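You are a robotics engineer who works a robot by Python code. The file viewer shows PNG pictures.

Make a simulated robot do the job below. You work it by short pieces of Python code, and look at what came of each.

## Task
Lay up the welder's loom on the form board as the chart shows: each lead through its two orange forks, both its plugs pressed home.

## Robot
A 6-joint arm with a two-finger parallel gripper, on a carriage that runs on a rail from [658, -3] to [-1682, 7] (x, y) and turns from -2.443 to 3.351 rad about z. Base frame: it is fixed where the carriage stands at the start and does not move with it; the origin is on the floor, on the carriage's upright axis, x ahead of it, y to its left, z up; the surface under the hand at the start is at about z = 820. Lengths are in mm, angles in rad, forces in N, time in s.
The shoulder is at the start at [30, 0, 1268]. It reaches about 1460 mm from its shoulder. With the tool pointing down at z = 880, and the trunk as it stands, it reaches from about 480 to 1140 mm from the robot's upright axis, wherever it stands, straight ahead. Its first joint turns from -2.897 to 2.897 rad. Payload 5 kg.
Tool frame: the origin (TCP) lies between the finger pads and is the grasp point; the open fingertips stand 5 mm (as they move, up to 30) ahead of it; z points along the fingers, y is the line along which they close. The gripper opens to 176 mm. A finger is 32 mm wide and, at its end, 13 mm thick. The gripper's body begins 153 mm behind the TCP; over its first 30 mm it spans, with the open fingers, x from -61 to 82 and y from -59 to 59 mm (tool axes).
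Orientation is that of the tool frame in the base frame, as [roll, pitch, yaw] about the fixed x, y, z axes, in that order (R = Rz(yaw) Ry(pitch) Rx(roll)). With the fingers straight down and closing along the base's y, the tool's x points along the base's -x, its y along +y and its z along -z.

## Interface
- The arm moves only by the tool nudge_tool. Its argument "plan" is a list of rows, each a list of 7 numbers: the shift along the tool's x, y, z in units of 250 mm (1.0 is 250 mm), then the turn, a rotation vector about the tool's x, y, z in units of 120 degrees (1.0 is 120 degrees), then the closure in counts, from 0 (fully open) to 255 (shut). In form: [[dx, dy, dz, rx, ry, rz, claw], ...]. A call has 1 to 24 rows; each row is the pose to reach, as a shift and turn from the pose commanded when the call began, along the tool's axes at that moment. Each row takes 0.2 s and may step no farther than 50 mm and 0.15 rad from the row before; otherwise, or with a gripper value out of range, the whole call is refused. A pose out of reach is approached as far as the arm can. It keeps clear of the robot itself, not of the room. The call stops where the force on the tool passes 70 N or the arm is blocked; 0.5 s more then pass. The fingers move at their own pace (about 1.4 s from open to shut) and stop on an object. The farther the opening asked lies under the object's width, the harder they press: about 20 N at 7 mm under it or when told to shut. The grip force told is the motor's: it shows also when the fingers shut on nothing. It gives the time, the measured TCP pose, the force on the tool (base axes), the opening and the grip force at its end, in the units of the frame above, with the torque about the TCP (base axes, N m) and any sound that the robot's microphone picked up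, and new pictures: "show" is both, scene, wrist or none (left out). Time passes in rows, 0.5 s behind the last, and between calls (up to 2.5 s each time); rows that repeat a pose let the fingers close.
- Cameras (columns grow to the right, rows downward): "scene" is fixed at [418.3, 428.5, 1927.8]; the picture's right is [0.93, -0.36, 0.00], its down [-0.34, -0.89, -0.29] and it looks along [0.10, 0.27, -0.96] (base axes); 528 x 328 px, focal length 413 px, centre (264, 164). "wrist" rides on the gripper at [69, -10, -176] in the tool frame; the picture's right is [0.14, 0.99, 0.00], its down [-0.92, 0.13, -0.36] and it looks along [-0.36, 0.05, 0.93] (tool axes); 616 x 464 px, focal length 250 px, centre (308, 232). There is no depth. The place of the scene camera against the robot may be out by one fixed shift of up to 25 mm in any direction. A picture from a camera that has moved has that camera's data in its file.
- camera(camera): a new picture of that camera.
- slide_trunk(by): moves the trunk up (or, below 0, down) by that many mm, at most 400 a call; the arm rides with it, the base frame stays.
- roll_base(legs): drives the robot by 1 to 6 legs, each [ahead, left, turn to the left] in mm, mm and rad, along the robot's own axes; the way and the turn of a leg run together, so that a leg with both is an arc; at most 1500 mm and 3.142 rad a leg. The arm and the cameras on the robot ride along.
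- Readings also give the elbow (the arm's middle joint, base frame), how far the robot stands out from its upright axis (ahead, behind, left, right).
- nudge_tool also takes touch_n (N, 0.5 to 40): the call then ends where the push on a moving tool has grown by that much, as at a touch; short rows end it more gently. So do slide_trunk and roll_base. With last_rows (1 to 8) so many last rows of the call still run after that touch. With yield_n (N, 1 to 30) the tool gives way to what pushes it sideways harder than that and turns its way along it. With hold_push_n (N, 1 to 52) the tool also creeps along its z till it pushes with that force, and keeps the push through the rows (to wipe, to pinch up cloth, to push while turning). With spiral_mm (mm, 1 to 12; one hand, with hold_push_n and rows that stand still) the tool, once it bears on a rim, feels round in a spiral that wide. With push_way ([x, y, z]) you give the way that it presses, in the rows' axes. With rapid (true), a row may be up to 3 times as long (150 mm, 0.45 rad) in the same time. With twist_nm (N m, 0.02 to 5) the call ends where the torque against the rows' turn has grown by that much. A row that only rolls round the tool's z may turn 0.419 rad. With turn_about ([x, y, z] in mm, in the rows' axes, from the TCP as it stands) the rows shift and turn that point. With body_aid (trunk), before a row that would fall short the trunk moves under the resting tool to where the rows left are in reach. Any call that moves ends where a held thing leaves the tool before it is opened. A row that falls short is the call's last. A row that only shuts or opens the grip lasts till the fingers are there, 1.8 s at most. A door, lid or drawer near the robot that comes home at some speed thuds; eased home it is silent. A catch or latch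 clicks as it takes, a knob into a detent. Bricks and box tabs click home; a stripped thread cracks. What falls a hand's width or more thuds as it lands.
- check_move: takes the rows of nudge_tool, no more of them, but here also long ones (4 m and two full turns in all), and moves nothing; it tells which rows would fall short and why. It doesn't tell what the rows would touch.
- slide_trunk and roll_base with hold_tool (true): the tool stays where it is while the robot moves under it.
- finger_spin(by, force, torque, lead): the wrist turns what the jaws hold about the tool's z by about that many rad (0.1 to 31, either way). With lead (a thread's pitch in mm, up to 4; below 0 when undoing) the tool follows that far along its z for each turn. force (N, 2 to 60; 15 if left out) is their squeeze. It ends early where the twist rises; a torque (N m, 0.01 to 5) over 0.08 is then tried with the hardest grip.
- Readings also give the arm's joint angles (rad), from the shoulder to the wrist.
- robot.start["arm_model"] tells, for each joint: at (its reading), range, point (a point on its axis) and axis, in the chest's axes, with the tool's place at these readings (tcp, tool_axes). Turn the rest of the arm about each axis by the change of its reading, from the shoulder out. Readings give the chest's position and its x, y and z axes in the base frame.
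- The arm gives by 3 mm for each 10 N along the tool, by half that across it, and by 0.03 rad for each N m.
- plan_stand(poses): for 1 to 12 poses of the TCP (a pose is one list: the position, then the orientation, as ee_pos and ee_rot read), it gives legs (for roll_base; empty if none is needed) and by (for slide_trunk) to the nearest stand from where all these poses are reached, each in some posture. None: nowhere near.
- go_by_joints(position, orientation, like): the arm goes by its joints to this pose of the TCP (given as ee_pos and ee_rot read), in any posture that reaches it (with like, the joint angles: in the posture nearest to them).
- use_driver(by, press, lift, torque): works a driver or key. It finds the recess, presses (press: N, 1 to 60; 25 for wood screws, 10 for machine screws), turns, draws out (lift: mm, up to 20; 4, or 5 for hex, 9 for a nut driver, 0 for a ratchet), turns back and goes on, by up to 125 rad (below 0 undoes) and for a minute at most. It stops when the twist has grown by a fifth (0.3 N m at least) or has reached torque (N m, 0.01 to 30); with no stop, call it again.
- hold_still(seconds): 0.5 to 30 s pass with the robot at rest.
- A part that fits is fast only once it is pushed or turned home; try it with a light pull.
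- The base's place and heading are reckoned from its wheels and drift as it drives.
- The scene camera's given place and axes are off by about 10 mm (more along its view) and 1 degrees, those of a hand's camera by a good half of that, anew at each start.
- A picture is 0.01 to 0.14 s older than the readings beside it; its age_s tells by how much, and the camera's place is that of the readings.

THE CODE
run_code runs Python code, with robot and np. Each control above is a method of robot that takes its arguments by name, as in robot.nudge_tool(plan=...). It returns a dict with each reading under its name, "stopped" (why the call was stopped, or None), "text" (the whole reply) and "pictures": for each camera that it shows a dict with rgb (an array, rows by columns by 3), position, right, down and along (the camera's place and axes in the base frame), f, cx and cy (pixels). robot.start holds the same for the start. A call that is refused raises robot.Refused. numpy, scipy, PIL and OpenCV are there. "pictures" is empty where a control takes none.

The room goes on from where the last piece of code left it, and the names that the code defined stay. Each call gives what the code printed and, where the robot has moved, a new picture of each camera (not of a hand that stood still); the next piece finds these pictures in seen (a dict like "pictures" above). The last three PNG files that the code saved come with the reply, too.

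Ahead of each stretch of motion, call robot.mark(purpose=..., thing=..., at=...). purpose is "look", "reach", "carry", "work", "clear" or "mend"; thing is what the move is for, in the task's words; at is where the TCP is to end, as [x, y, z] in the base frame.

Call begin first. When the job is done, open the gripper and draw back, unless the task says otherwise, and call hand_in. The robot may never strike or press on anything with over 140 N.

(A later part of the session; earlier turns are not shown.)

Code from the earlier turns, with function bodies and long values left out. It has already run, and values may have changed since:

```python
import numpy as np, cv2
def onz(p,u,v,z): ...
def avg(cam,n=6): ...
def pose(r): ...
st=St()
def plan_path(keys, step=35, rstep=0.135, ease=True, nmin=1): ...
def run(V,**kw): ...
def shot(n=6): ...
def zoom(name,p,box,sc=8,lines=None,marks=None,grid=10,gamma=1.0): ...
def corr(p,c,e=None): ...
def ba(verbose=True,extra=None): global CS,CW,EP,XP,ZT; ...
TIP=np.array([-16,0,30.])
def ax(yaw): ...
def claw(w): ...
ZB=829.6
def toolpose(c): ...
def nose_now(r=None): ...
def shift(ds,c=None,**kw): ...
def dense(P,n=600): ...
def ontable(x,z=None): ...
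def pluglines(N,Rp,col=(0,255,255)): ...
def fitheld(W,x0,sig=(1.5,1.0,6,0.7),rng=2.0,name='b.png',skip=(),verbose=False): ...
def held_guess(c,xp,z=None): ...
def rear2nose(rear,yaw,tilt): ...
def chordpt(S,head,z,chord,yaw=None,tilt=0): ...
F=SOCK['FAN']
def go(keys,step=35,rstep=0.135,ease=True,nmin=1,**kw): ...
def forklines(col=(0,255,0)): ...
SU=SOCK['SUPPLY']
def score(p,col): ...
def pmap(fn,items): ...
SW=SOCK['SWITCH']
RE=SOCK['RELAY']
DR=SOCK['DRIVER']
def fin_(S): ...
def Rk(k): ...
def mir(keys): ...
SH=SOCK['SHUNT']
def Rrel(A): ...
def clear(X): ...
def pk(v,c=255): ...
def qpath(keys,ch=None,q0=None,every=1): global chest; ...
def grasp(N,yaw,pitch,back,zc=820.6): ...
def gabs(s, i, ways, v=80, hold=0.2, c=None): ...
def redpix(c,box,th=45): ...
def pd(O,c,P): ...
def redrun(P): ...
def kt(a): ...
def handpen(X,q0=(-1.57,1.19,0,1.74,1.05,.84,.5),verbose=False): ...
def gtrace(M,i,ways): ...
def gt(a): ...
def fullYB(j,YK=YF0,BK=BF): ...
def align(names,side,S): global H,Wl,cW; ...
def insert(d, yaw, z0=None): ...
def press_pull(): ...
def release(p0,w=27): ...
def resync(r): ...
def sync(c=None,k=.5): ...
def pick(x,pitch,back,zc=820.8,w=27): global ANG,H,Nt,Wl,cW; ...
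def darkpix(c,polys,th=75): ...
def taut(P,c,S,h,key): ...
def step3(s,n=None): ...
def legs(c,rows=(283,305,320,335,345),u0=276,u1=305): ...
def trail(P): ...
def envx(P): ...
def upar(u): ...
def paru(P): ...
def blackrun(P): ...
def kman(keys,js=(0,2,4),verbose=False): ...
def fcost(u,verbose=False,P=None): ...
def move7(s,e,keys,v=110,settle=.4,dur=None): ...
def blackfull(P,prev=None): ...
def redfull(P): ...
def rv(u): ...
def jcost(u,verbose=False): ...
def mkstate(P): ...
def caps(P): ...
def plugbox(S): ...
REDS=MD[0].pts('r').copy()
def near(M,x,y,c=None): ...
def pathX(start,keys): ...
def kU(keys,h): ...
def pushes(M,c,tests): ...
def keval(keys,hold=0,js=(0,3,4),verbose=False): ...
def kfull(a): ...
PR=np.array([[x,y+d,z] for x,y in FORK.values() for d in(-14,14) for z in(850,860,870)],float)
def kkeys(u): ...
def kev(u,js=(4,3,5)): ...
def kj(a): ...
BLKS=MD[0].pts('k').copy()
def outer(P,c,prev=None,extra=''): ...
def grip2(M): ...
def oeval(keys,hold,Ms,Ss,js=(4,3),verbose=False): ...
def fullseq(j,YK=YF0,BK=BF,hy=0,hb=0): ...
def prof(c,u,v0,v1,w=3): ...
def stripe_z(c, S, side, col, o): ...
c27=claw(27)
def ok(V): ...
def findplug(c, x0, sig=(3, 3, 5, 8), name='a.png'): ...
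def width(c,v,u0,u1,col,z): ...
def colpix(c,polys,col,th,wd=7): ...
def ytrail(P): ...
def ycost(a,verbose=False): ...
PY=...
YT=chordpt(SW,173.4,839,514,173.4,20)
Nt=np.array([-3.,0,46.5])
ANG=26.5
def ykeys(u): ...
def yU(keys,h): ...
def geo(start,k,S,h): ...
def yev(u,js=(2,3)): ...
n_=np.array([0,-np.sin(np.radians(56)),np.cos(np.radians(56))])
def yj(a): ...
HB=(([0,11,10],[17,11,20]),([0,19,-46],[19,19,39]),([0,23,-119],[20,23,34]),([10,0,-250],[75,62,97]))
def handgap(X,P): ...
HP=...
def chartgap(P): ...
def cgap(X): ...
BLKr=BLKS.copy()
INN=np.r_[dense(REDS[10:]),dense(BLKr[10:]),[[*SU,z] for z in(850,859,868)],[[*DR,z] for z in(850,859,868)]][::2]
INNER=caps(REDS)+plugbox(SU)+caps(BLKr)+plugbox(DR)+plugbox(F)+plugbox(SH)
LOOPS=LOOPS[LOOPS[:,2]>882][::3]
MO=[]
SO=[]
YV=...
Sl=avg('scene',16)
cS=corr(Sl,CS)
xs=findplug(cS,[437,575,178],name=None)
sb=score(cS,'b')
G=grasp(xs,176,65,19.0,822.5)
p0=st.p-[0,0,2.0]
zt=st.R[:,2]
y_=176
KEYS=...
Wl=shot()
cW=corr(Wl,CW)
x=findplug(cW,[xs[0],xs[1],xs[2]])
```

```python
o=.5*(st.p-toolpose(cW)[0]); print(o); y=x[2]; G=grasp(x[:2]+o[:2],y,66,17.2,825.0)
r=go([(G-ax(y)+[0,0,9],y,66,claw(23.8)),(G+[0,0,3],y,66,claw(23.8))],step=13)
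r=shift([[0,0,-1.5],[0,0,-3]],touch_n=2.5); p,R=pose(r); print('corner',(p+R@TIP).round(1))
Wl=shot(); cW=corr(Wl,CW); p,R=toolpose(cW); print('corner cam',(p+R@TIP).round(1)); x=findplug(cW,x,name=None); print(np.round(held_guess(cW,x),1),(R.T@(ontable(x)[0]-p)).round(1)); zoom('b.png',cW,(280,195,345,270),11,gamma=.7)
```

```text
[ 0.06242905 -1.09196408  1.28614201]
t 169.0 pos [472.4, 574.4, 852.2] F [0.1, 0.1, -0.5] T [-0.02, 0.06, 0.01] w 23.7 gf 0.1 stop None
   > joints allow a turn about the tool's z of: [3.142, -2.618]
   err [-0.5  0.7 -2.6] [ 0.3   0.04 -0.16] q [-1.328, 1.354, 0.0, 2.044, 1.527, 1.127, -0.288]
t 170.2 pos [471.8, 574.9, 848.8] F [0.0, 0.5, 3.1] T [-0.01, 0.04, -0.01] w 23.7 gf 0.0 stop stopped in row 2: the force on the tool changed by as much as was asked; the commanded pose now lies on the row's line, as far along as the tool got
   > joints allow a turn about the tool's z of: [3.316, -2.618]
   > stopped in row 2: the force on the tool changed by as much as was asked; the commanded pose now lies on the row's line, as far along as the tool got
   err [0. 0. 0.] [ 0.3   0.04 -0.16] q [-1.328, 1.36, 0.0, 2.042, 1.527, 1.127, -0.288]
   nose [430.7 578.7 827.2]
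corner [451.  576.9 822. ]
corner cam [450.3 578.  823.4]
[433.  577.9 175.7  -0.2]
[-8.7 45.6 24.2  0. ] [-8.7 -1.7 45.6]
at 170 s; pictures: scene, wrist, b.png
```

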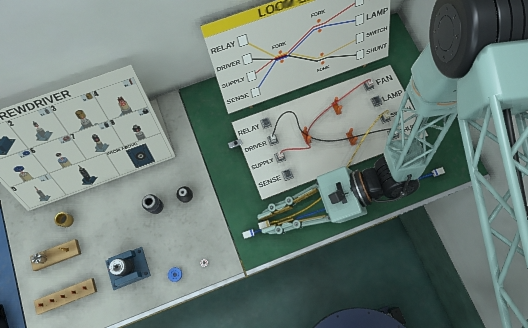

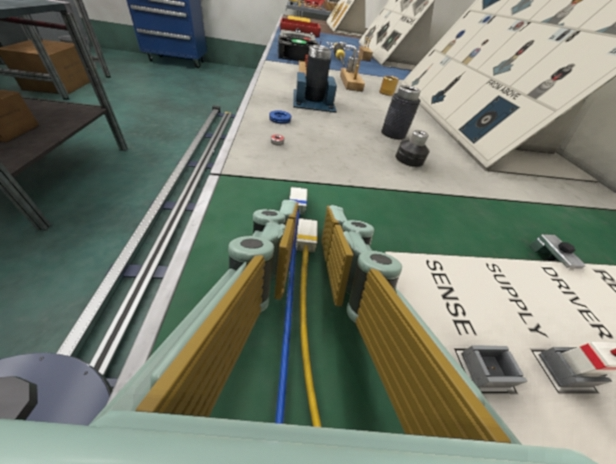

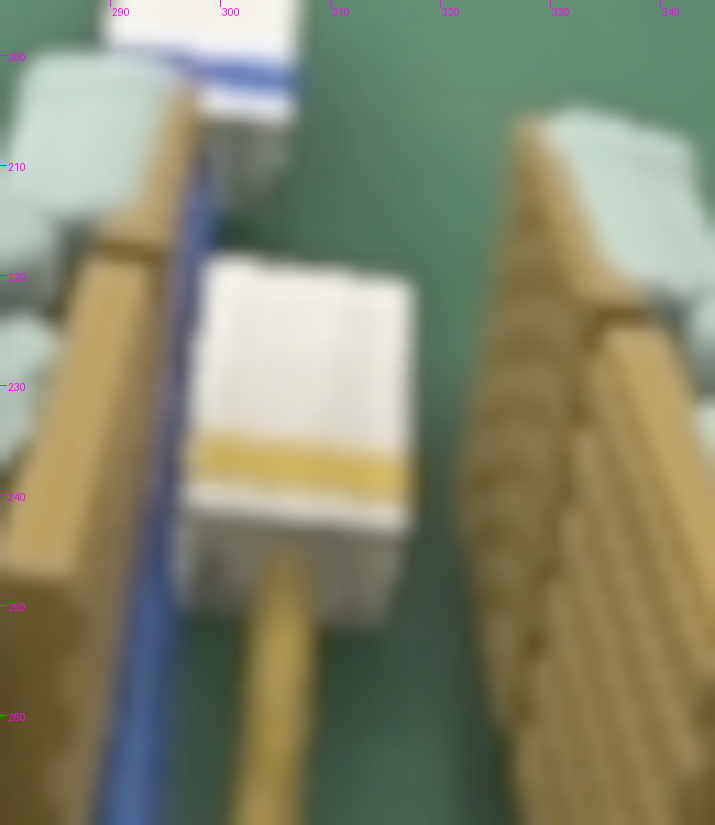

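```python
import inspect
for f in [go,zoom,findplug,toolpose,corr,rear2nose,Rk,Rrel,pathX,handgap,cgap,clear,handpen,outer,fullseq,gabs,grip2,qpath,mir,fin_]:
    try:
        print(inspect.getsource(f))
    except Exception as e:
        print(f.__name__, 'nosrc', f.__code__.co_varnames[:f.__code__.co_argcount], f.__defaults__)
W=shot(); cW=corr(W,CW)
zoom('a.png',cW,(215,150,415,300),6,gamma=.8)
from PIL import Image
Image.fromarray(W['rgb']).resize((1232,928),Image.LANCZOS).save('b.png')
S_=avg('scene'); Image.fromarray(S_['rgb']).resize((1320,820),Image.LANCZOS).save('c.png')
```

```text
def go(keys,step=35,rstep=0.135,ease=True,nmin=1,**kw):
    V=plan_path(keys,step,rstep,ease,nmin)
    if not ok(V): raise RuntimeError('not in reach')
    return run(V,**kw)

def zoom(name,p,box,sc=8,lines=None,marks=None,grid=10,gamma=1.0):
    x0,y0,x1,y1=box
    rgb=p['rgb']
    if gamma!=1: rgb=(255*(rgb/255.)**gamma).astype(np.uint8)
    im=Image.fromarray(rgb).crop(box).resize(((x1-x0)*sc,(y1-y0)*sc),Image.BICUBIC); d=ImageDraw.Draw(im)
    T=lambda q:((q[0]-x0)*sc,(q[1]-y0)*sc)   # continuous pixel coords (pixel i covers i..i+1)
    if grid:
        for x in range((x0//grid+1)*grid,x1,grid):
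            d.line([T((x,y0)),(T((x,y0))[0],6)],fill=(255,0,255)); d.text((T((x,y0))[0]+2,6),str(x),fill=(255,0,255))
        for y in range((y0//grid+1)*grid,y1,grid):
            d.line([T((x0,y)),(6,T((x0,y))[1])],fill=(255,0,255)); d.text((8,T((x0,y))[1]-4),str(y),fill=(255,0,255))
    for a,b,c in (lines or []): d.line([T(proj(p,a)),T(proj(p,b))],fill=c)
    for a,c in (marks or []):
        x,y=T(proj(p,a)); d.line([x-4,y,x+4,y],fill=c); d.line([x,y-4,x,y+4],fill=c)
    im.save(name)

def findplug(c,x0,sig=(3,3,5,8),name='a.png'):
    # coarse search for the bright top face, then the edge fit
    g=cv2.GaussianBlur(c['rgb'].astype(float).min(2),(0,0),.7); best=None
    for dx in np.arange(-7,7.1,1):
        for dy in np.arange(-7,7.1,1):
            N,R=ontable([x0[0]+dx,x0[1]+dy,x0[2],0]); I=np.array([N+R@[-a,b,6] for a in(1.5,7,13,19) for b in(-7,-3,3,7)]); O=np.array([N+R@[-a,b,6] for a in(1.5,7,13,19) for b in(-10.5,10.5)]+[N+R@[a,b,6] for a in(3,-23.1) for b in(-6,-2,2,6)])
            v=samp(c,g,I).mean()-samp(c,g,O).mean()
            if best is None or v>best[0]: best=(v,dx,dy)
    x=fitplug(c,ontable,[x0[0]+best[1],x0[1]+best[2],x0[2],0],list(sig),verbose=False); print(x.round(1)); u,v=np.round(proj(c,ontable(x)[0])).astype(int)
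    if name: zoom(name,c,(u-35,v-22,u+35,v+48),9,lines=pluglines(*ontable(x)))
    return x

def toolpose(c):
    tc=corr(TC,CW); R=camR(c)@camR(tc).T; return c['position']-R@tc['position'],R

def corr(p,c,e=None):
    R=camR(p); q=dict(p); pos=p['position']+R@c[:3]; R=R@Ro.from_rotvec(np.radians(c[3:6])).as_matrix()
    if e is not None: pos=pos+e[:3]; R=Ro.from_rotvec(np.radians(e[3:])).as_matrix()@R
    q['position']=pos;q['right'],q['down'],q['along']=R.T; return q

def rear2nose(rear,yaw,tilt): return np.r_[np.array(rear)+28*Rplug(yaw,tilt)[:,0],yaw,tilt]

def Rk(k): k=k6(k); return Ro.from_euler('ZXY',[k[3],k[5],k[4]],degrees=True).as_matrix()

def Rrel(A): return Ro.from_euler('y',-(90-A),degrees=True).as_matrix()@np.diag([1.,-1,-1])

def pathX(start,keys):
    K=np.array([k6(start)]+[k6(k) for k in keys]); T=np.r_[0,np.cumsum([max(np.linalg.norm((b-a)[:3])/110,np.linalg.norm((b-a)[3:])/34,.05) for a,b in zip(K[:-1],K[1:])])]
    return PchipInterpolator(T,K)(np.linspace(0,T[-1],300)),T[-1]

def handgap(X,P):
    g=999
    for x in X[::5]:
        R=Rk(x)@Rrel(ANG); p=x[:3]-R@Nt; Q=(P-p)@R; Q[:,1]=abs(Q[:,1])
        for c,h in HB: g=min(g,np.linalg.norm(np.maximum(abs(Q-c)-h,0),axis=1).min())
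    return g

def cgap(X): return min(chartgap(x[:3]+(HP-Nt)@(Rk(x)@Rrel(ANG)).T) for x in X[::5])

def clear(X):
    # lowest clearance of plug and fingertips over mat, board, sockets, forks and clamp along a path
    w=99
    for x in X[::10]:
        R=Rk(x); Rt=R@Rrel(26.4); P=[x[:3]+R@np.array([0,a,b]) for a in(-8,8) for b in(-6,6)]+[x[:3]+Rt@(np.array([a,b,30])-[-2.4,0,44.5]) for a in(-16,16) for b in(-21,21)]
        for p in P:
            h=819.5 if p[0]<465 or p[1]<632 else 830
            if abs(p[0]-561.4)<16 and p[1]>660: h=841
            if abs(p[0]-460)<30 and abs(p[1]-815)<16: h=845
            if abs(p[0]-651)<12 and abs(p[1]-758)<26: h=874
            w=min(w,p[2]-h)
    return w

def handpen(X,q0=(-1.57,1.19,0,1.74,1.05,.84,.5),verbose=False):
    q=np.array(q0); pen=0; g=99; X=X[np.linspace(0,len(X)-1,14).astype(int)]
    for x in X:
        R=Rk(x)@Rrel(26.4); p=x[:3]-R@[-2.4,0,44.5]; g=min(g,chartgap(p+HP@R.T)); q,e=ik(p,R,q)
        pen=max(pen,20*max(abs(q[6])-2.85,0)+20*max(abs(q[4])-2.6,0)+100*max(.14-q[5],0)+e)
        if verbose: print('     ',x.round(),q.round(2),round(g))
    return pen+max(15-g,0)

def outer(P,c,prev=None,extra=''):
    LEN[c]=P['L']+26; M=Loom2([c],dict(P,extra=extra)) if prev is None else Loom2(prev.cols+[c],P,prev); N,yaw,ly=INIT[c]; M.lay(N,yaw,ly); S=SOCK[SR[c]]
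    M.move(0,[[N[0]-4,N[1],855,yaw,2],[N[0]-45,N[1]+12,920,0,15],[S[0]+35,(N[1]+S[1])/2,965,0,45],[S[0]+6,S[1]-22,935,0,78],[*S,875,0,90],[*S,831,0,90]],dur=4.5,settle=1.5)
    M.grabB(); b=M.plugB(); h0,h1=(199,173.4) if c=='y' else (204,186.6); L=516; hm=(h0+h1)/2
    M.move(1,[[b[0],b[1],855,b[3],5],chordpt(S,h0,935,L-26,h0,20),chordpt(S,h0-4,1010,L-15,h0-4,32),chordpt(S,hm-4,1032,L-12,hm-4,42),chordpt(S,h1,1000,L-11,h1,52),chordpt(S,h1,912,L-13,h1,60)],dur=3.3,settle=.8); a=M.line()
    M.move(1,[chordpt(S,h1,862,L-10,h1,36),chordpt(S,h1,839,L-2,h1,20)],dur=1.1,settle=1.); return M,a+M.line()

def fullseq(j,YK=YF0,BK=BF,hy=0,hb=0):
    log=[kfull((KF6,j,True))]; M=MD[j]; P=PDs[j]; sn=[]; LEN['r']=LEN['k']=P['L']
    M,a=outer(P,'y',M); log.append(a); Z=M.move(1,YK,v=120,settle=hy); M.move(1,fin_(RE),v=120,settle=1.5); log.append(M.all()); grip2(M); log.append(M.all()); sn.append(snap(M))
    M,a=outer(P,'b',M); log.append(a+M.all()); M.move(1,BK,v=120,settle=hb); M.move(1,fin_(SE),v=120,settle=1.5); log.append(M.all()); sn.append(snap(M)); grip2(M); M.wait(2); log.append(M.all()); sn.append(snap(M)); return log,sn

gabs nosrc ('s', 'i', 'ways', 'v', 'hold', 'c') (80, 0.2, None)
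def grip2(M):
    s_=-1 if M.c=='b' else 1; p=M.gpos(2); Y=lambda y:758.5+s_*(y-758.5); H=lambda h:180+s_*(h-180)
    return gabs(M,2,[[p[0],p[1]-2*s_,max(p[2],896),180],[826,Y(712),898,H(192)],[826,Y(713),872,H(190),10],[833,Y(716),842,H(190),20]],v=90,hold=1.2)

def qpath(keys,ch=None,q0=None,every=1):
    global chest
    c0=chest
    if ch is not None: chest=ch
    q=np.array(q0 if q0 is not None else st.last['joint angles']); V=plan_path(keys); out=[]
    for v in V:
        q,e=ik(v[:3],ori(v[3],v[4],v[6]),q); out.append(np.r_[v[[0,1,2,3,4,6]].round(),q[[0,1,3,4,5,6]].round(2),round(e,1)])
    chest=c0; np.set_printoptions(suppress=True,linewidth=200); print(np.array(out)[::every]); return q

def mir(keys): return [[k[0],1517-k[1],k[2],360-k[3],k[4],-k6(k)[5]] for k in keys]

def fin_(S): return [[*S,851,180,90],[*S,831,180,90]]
at 170 s; pictures: a.png, b.png, c.png
```

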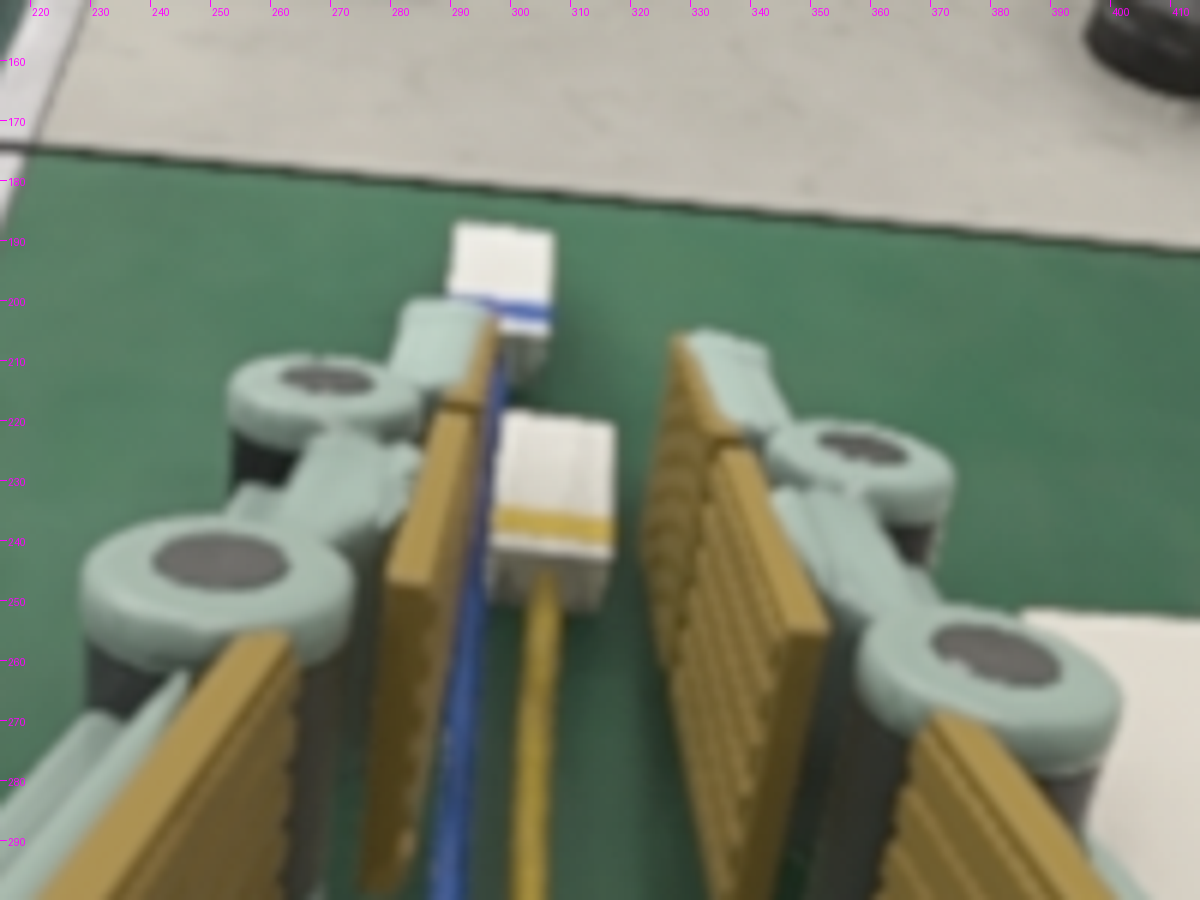

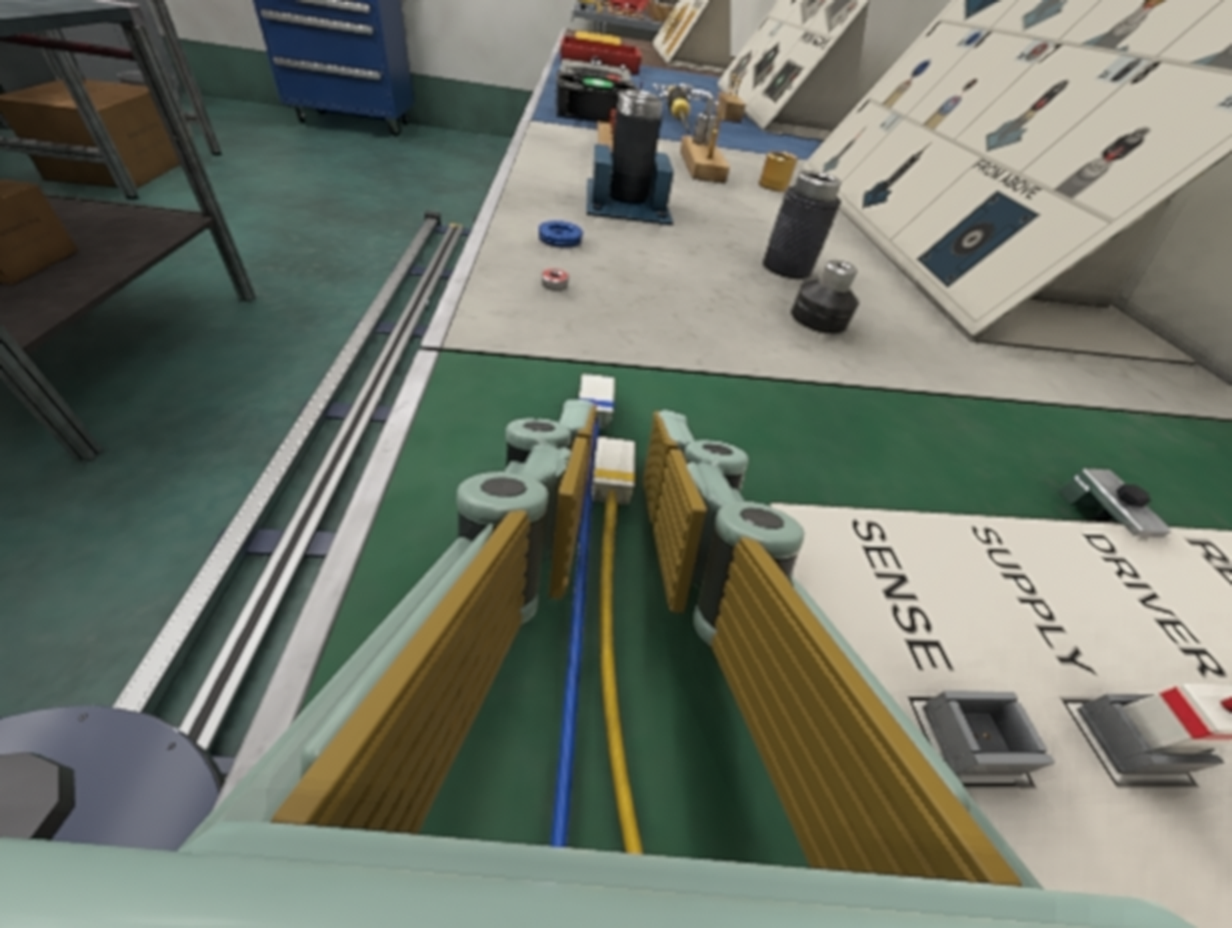

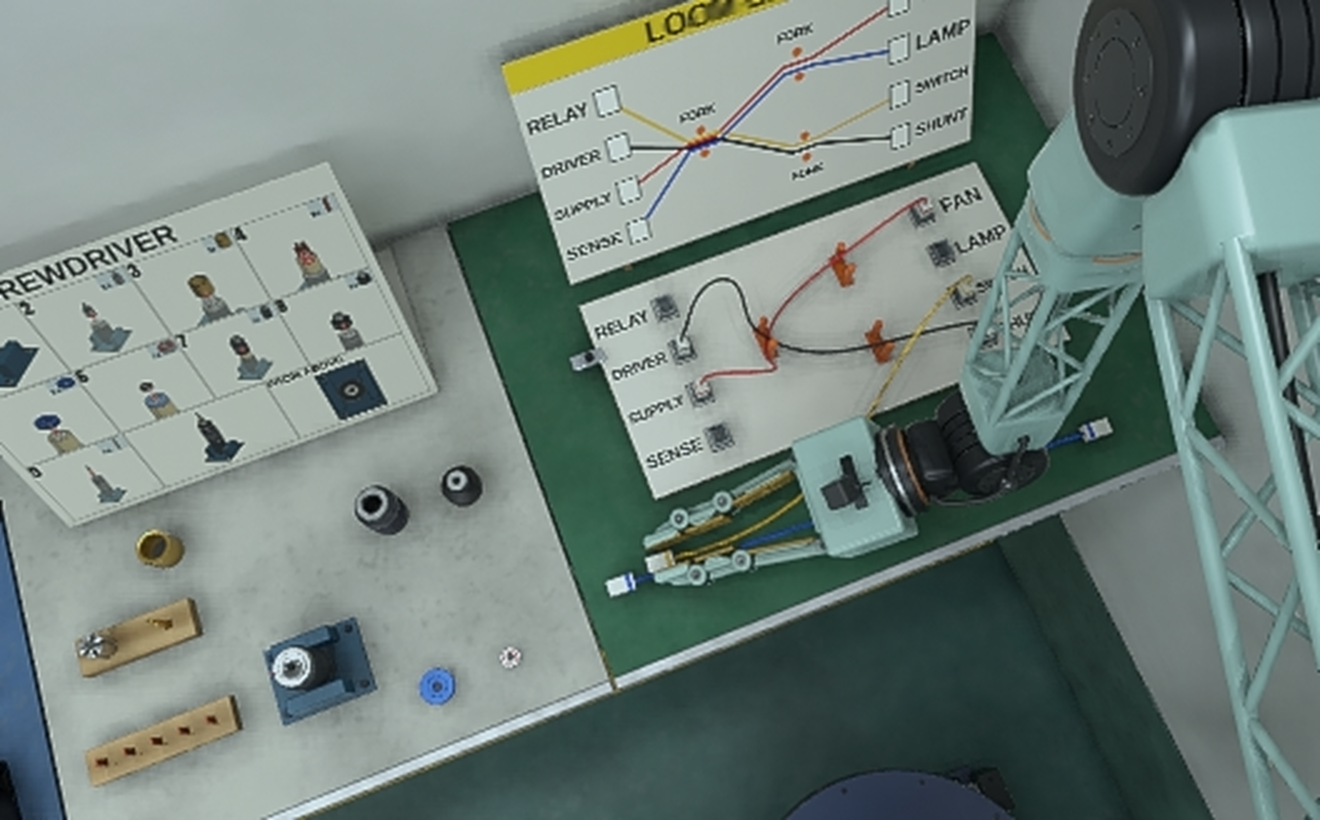

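```python
robot.mark(purpose='reach',thing="yellow lead's left plug",at=[471.8,573.7,850.3])
p1=st.p+[0,-1.2,1.6]
r=run(np.array([np.r_[p1,st.yaw,st.pitch,st.claw,0]]+[np.r_[p1,st.yaw,st.pitch,255,0]]*2))
W=shot(); cW=corr(W,CW)
zoom('a.png',cW,(265,180,355,270),11,gamma=.8)
x=fitheld(W,[-7.5,46,24.2,0])
print(toolpose(cW)[0], st.last['width'], st.last['grip_force'])
```

```text
t 171.1 pos [471.8, 573.3, 849.5] F [-0.2, -0.2, 0.6] T [-0.01, -0.01, 0.01] w 16.2 gf 19.6 stop None
   > mean force: [0.19, -0.17, 0.31]
   > joints allow a turn about the tool's z of: [3.316, -2.618]
   err [ 0.  -0.4 -0.9] [ 0.2  -0.07 -0.12] q [-1.33, 1.354, 0.0, 2.047, 1.532, 1.124, -0.291]
held [-6.8 46.2 27.3 -0. ]
[471.33441557 573.15429458 850.33650643] 16.2 19.6
at 171 s; pictures: scene, wrist, a.png, b.png
```

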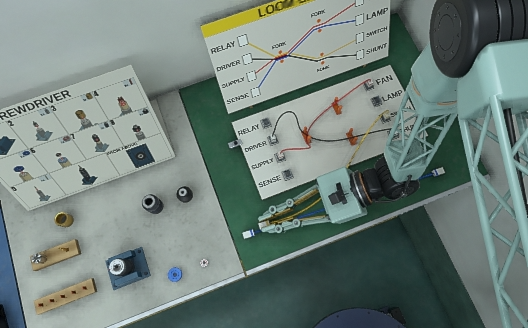

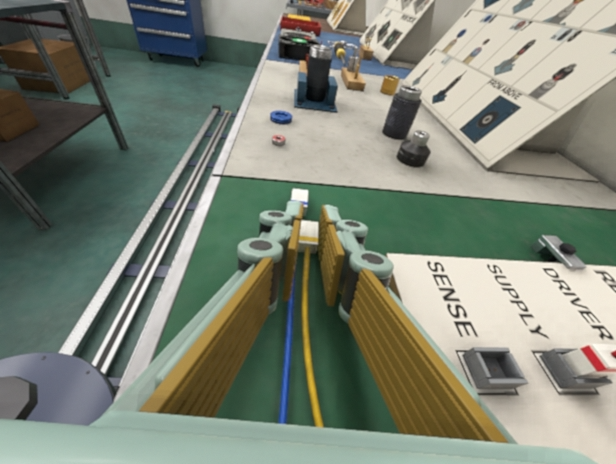

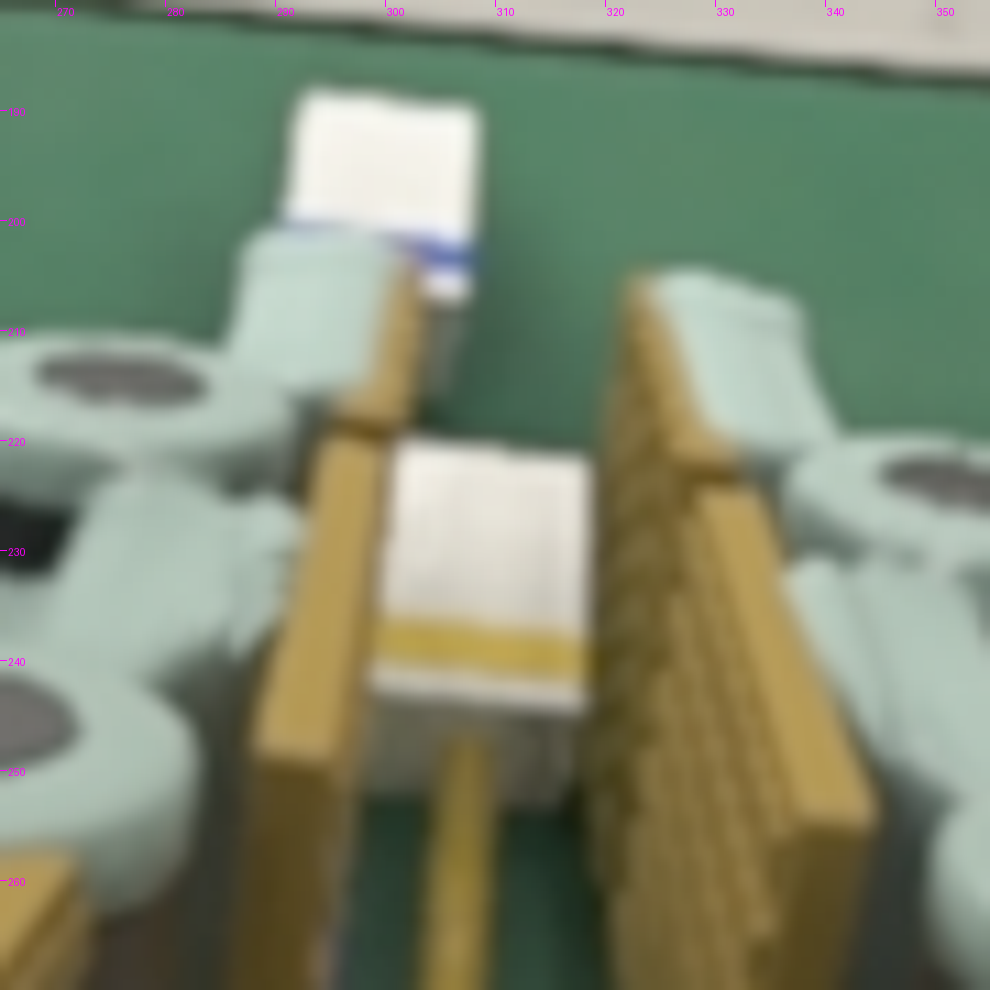

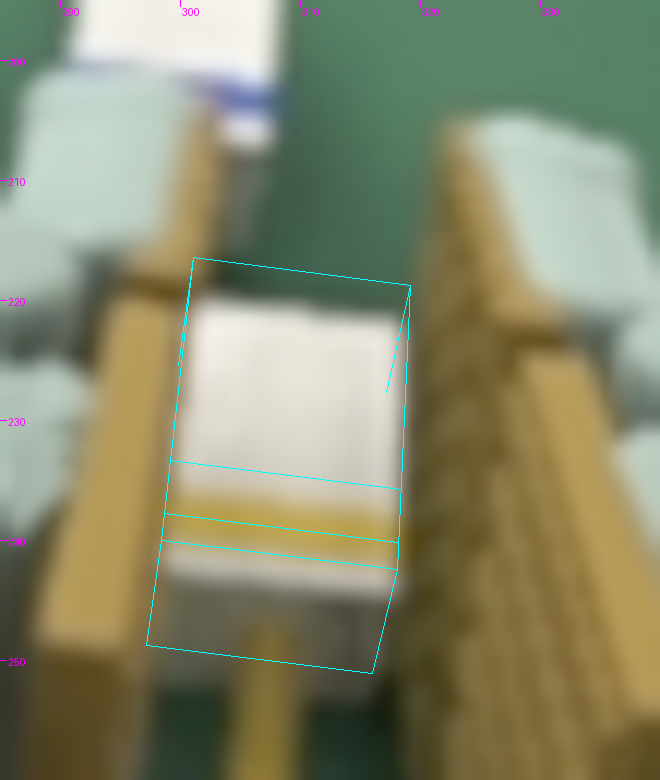

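```python
x=fitheld(W,[-10.2,46.3,24.2,0],sig=(2,1.0,5,.7))
x=fitheld(W,x,sig=(2,1.0,5,.7))
xp=findplug(cW,[433,577,175.5]); print(held_guess(cW,xp))
print(TIP)
```

```text
held [-10.   46.2  24.5  -0. ]
held [-10.   46.1  24.6  -0. ]
[434.8 576.4 176.5   0. ]
[np.float64(-9.32672704351876), np.float64(44.40121886341284), np.float64(24.250452289720492), 0]
[-16.   0.  30.]
at 171 s; pictures: b.png, a.png
```

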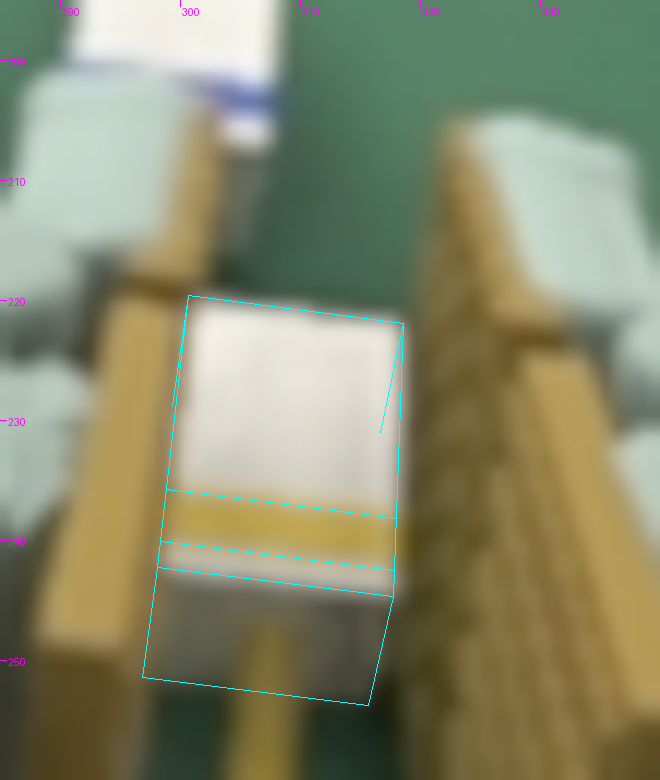

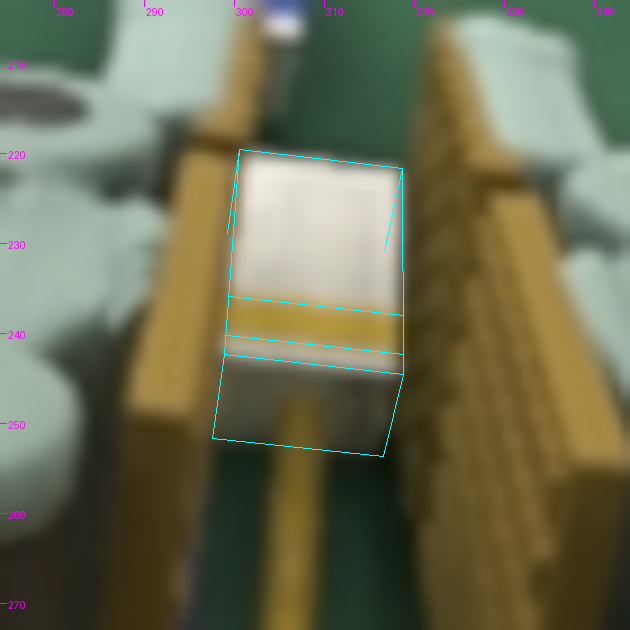

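```python
Nt=np.array([-9.7,0,45.4]); ANG=24.4
S=SW; L=516; h0,h1=199,173.4; hm=(h0+h1)/2
n0=st.p+st.R@Nt; print(n0)
K1=[[n0[0],n0[1],855,175.5,5],chordpt(S,h0,935,L-26,h0,20),chordpt(S,h0-4,1010,L-15,h0-4,32),chordpt(S,hm-4,1032,L-12,hm-4,42),chordpt(S,h1,1000,L-11,h1,52),chordpt(S,h1,912,L-13,h1,60)]
YT=chordpt(SW,173.4,839,514,173.4,20)
K2=[chordpt(S,h1,862,L-10,h1,36),YT]
YK=[[412,852,852,168,22,0],[470,860,855,184,18,0],[555,855,857,195,25,0],[625,858,866,192,62,12],[588,854,860,185,80,9]]
print(np.round(K1,1),np.round(K2,1))
for nm,s,k in [('K1',[*n0,175.5,0],K1),('K2',K1[-1],K2),('YK',YT,YK+[[562.3,841,851,180,90]])]:
    X,T=pathX(s,k); print(nm,'handgap',handgap(X,INN),'chart',cgap(X),'clear',clear(X))
q=qpath([pk(k) for k in K1+K2+YK+[[562.3,841,851,180,90]]],every=2)
```

```text
[434.41005922 576.93490052 823.07276547]
[[ 434.4  576.9  855.   175.5    5. ]
 [ 399.   565.1  925.4  199.    20. ]
 [ 397.2  601.5  995.2  195.    32. ]
 [ 387.8  712.3 1013.3  182.2   42. ]
 [ 382.8  789.   977.9  173.4   52. ]
 [ 370.8  790.4  887.8  173.4   60. ]] [[356.5 792.1 845.5 173.4  36. ]
 [345.3 793.4 829.4 173.4  20. ]]
K1 handgap 63.624663159676196 chart 105.37901630689274 clear -2.427234534774584
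K2 handgap 34.960996930366335 chart 66.49699943414896 clear 5.212138374006372
YK handgap 14.613309873037094 chart 14.188215093072323 clear 4.28528026216577
[[ 471.    574.    868.    175.     63.      0.     -1.34    1.31    2.08    1.54    1.08   -0.28    0.  ]
 [ 453.    574.    919.    184.     54.      0.     -1.43    1.14    2.11    1.43    0.93   -0.14    0.  ]
 [ 428.    574.    952.    198.     48.      0.     -1.54    1.05    2.05    1.18    0.85    0.06    0.  ]
 [ 417.    590.   1017.    197.     38.      0.     -1.61    0.88    2.1     1.12    0.72    0.25    0.  ]
 [ 407.    645.   1051.    190.     29.      0.     -1.68    0.8     2.04    1.02    0.6     0.55    0.  ]
 [ 397.    713.   1059.    182.     24.      0.     -1.72    0.8     1.93    0.88    0.54    0.88    0.  ]
 [ 388.    778.   1038.    175.     16.      0.     -1.78    0.86    1.78    0.6     0.49    1.33    0.  ]
 [ 372.    791.    975.    173.      8.      0.     -1.85    0.95    1.7     0.3     0.46    1.68    0.  ]
 [ 367.    791.    915.    173.     11.      0.     -1.84    1.03    1.69    0.47    0.39    1.51    0.  ]
 [ 370.    790.    895.    173.     26.      0.     -1.73    1.08    1.74    1.18    0.47    0.73    0.  ]
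 [ 371.    790.    874.    173.     41.      0.     -1.64    1.17    1.74    1.47    0.71    0.36    0.  ]
 [ 404.    824.    883.    170.     44.      0.     -1.58    1.18    1.7     1.47    0.76    0.38    0.  ]
 [ 460.    856.    892.    173.     45.      0.     -1.51    1.2     1.58    1.28    0.83    0.5     0.  ]
 [ 513.    862.    893.    187.     47.      0.     -1.44    1.27    1.37    0.97    1.04    0.57    0.  ]
 [ 580.    861.    898.    195.     39.      0.     -1.42    1.25    1.3     0.73    1.05    0.63    0.  ]
 [ 604.    863.    905.    194.     25.      6.     -1.47    1.19    1.32    0.47    0.95    0.86    0.  ]
 [ 615.    865.    910.    192.     11.     11.     -1.55    1.17    1.31    0.17    0.91    1.18    0.  ]
 [ 603.    864.    909.    190.     -4.     11.     -1.65    1.15    1.35   -0.12    0.84    1.56    0.  ]
 [ 556.    855.    898.    186.    -18.      7.     -1.78    1.15    1.41   -0.41    0.79    2.02    0.  ]
 [ 535.    841.    888.    180.    -24.     -0.     -1.85    1.15    1.5    -0.64    0.73    2.38    0.  ]]
at 171 s; pictures: none, as the robot has not moved
```

```python
robot.mark(purpose='carry',thing='yellow lead, over the first orange fork',at=list(np.round(pk(K1[-1])[0],1)))
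r=go([pk(k) for k in K1],step=36)
W=shot(); cW=corr(W,CW); S_=avg('scene'); cS=corr(S_,CS)
x=fitheld(W,[Nt[0],Nt[2],ANG,0],name=None)
zoom('a.png',cW,(150,200,480,464),4,lines=forklines(),gamma=.8)
zoom('b.png',cS,(190,50,460,250),5,gamma=.9)
```

```text
t 175.0 pos [365.2, 791.3, 935.2] F [0.4, -0.4, 0.2] T [0.03, -0.01, -0.02] w 16.2 gf 19.9 stop None
   > joints allow a turn about the tool's z of: [1.222, -4.712]
   err [-0.4  0.3  1.3] [ 0.14 -0.06 -0.15] q [-1.873, 1.009, 0.0, 1.667, 0.208, 0.435, 1.792]
held [-10.1  45.3  23.1   0. ]
at 175 s; pictures: scene, wrist, a.png, b.png
```

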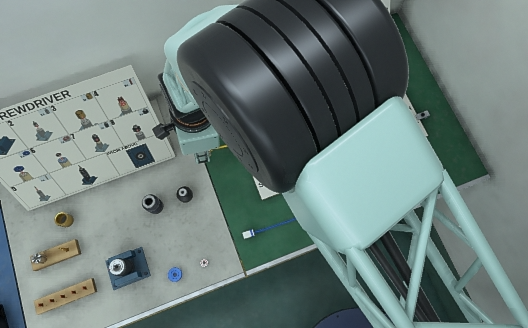

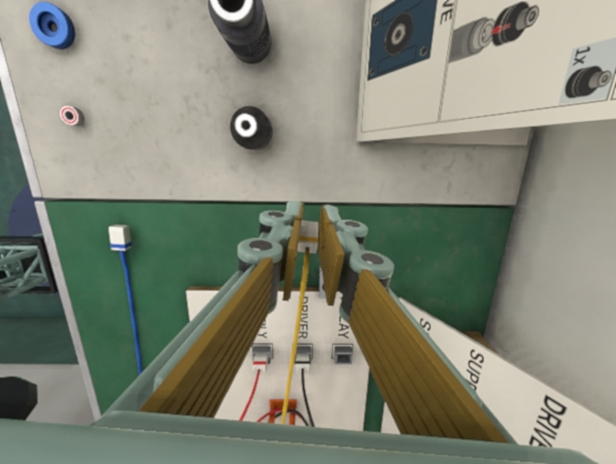

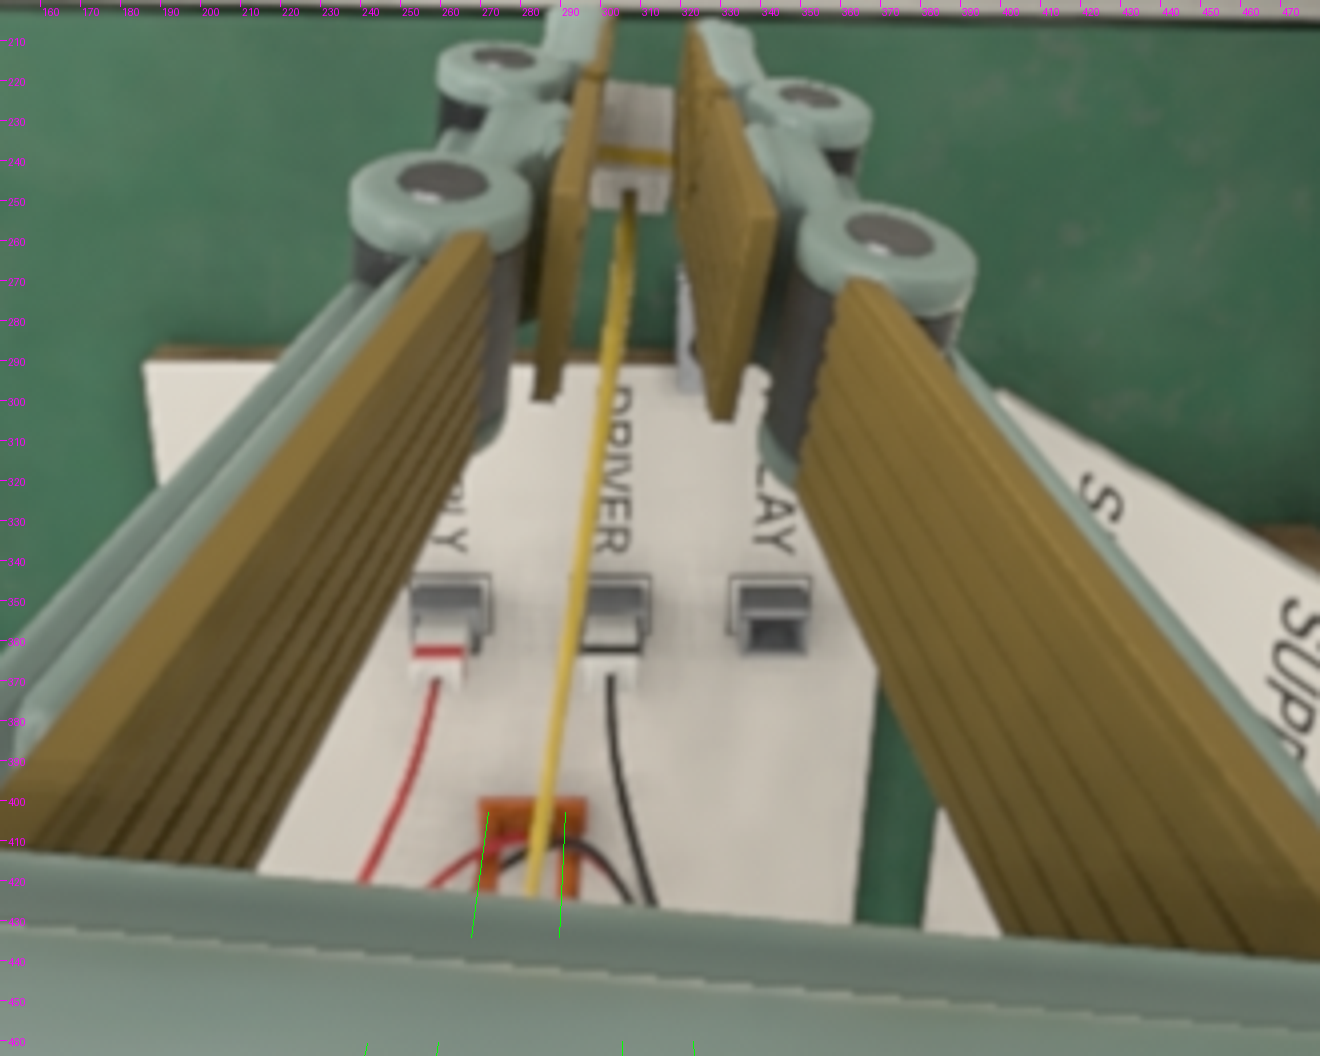

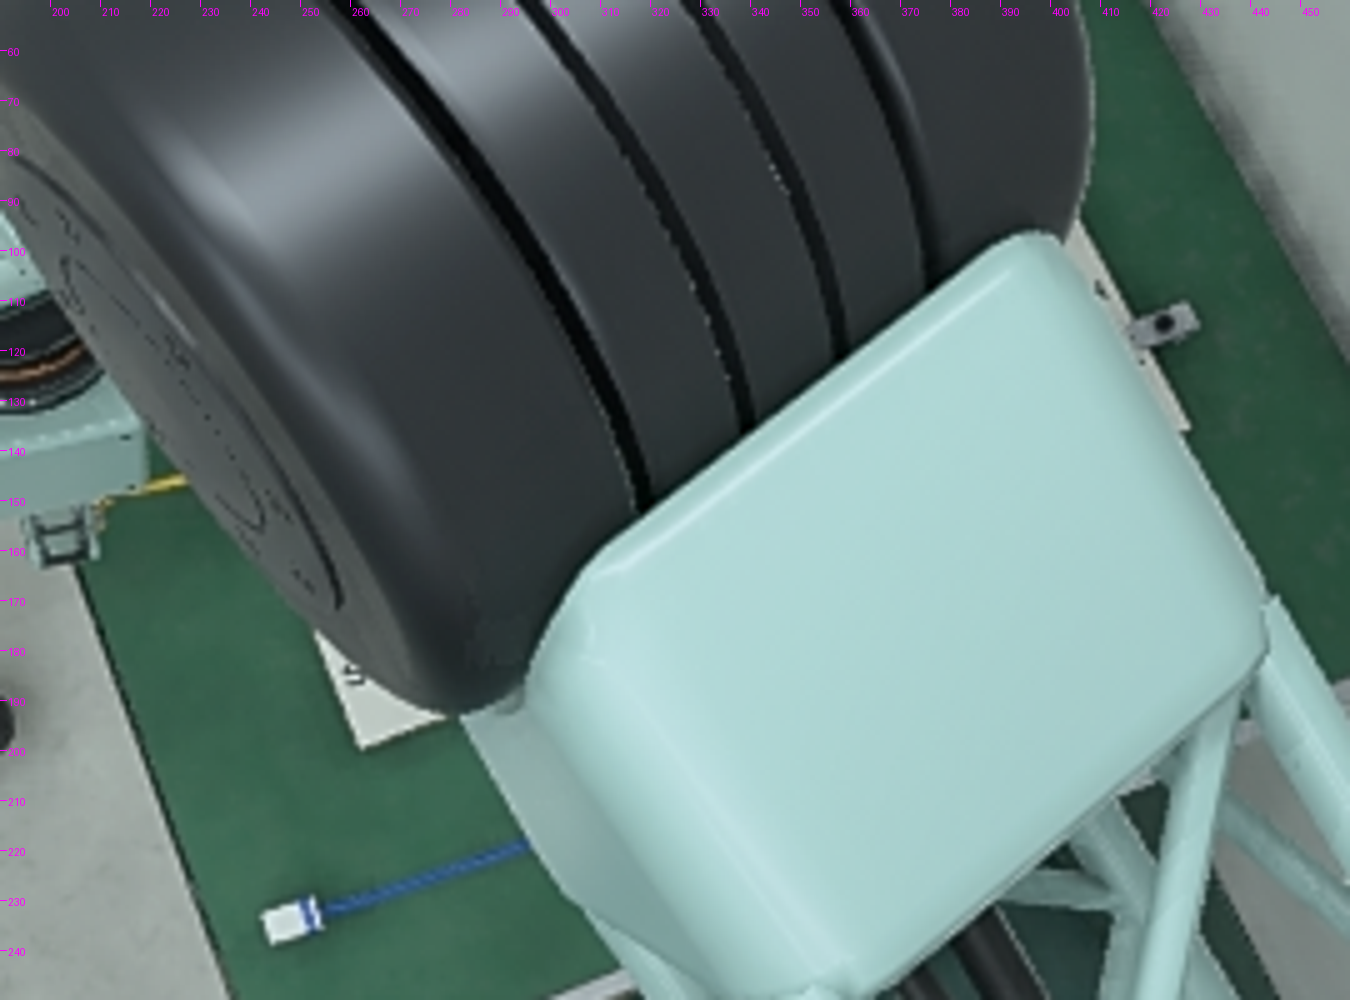

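```python
robot.mark(purpose='carry',thing='yellow lead, down into the first orange fork',at=list(np.round(pk(YT)[0],1)))
r=go([pk(k) for k in K2],step=22)
W=shot(); cW=corr(W,CW); S_=avg('scene'); cS=corr(S_,CS)
x=fitheld(W,[Nt[0],Nt[2],ANG,0],name=None); print(nose_now())
zoom('a.png',cW,(200,200,420,464),5,lines=forklines(),gamma=.8)
zoom('b.png',cS,(190,50,460,250),5,gamma=.9)
```

```text
t 177.1 pos [371.6, 788.5, 869.3] F [1.2, 0.1, 0.5] T [0.03, -0.04, -0.05] w 16.2 gf 20.1 stop None
   > joints allow a turn about the tool's z of: [2.618, -3.316]
   err [ 0.9 -1.9  1.2] [ 0.1  -0.06 -0.19] q [-1.614, 1.197, 0.0, 1.735, 1.515, 0.784, 0.293]
held [-10.1  45.4  23.5   0. ]
[346.2 791.6 830.6]
at 177 s; pictures: scene, wrist, a.png, b.png
```

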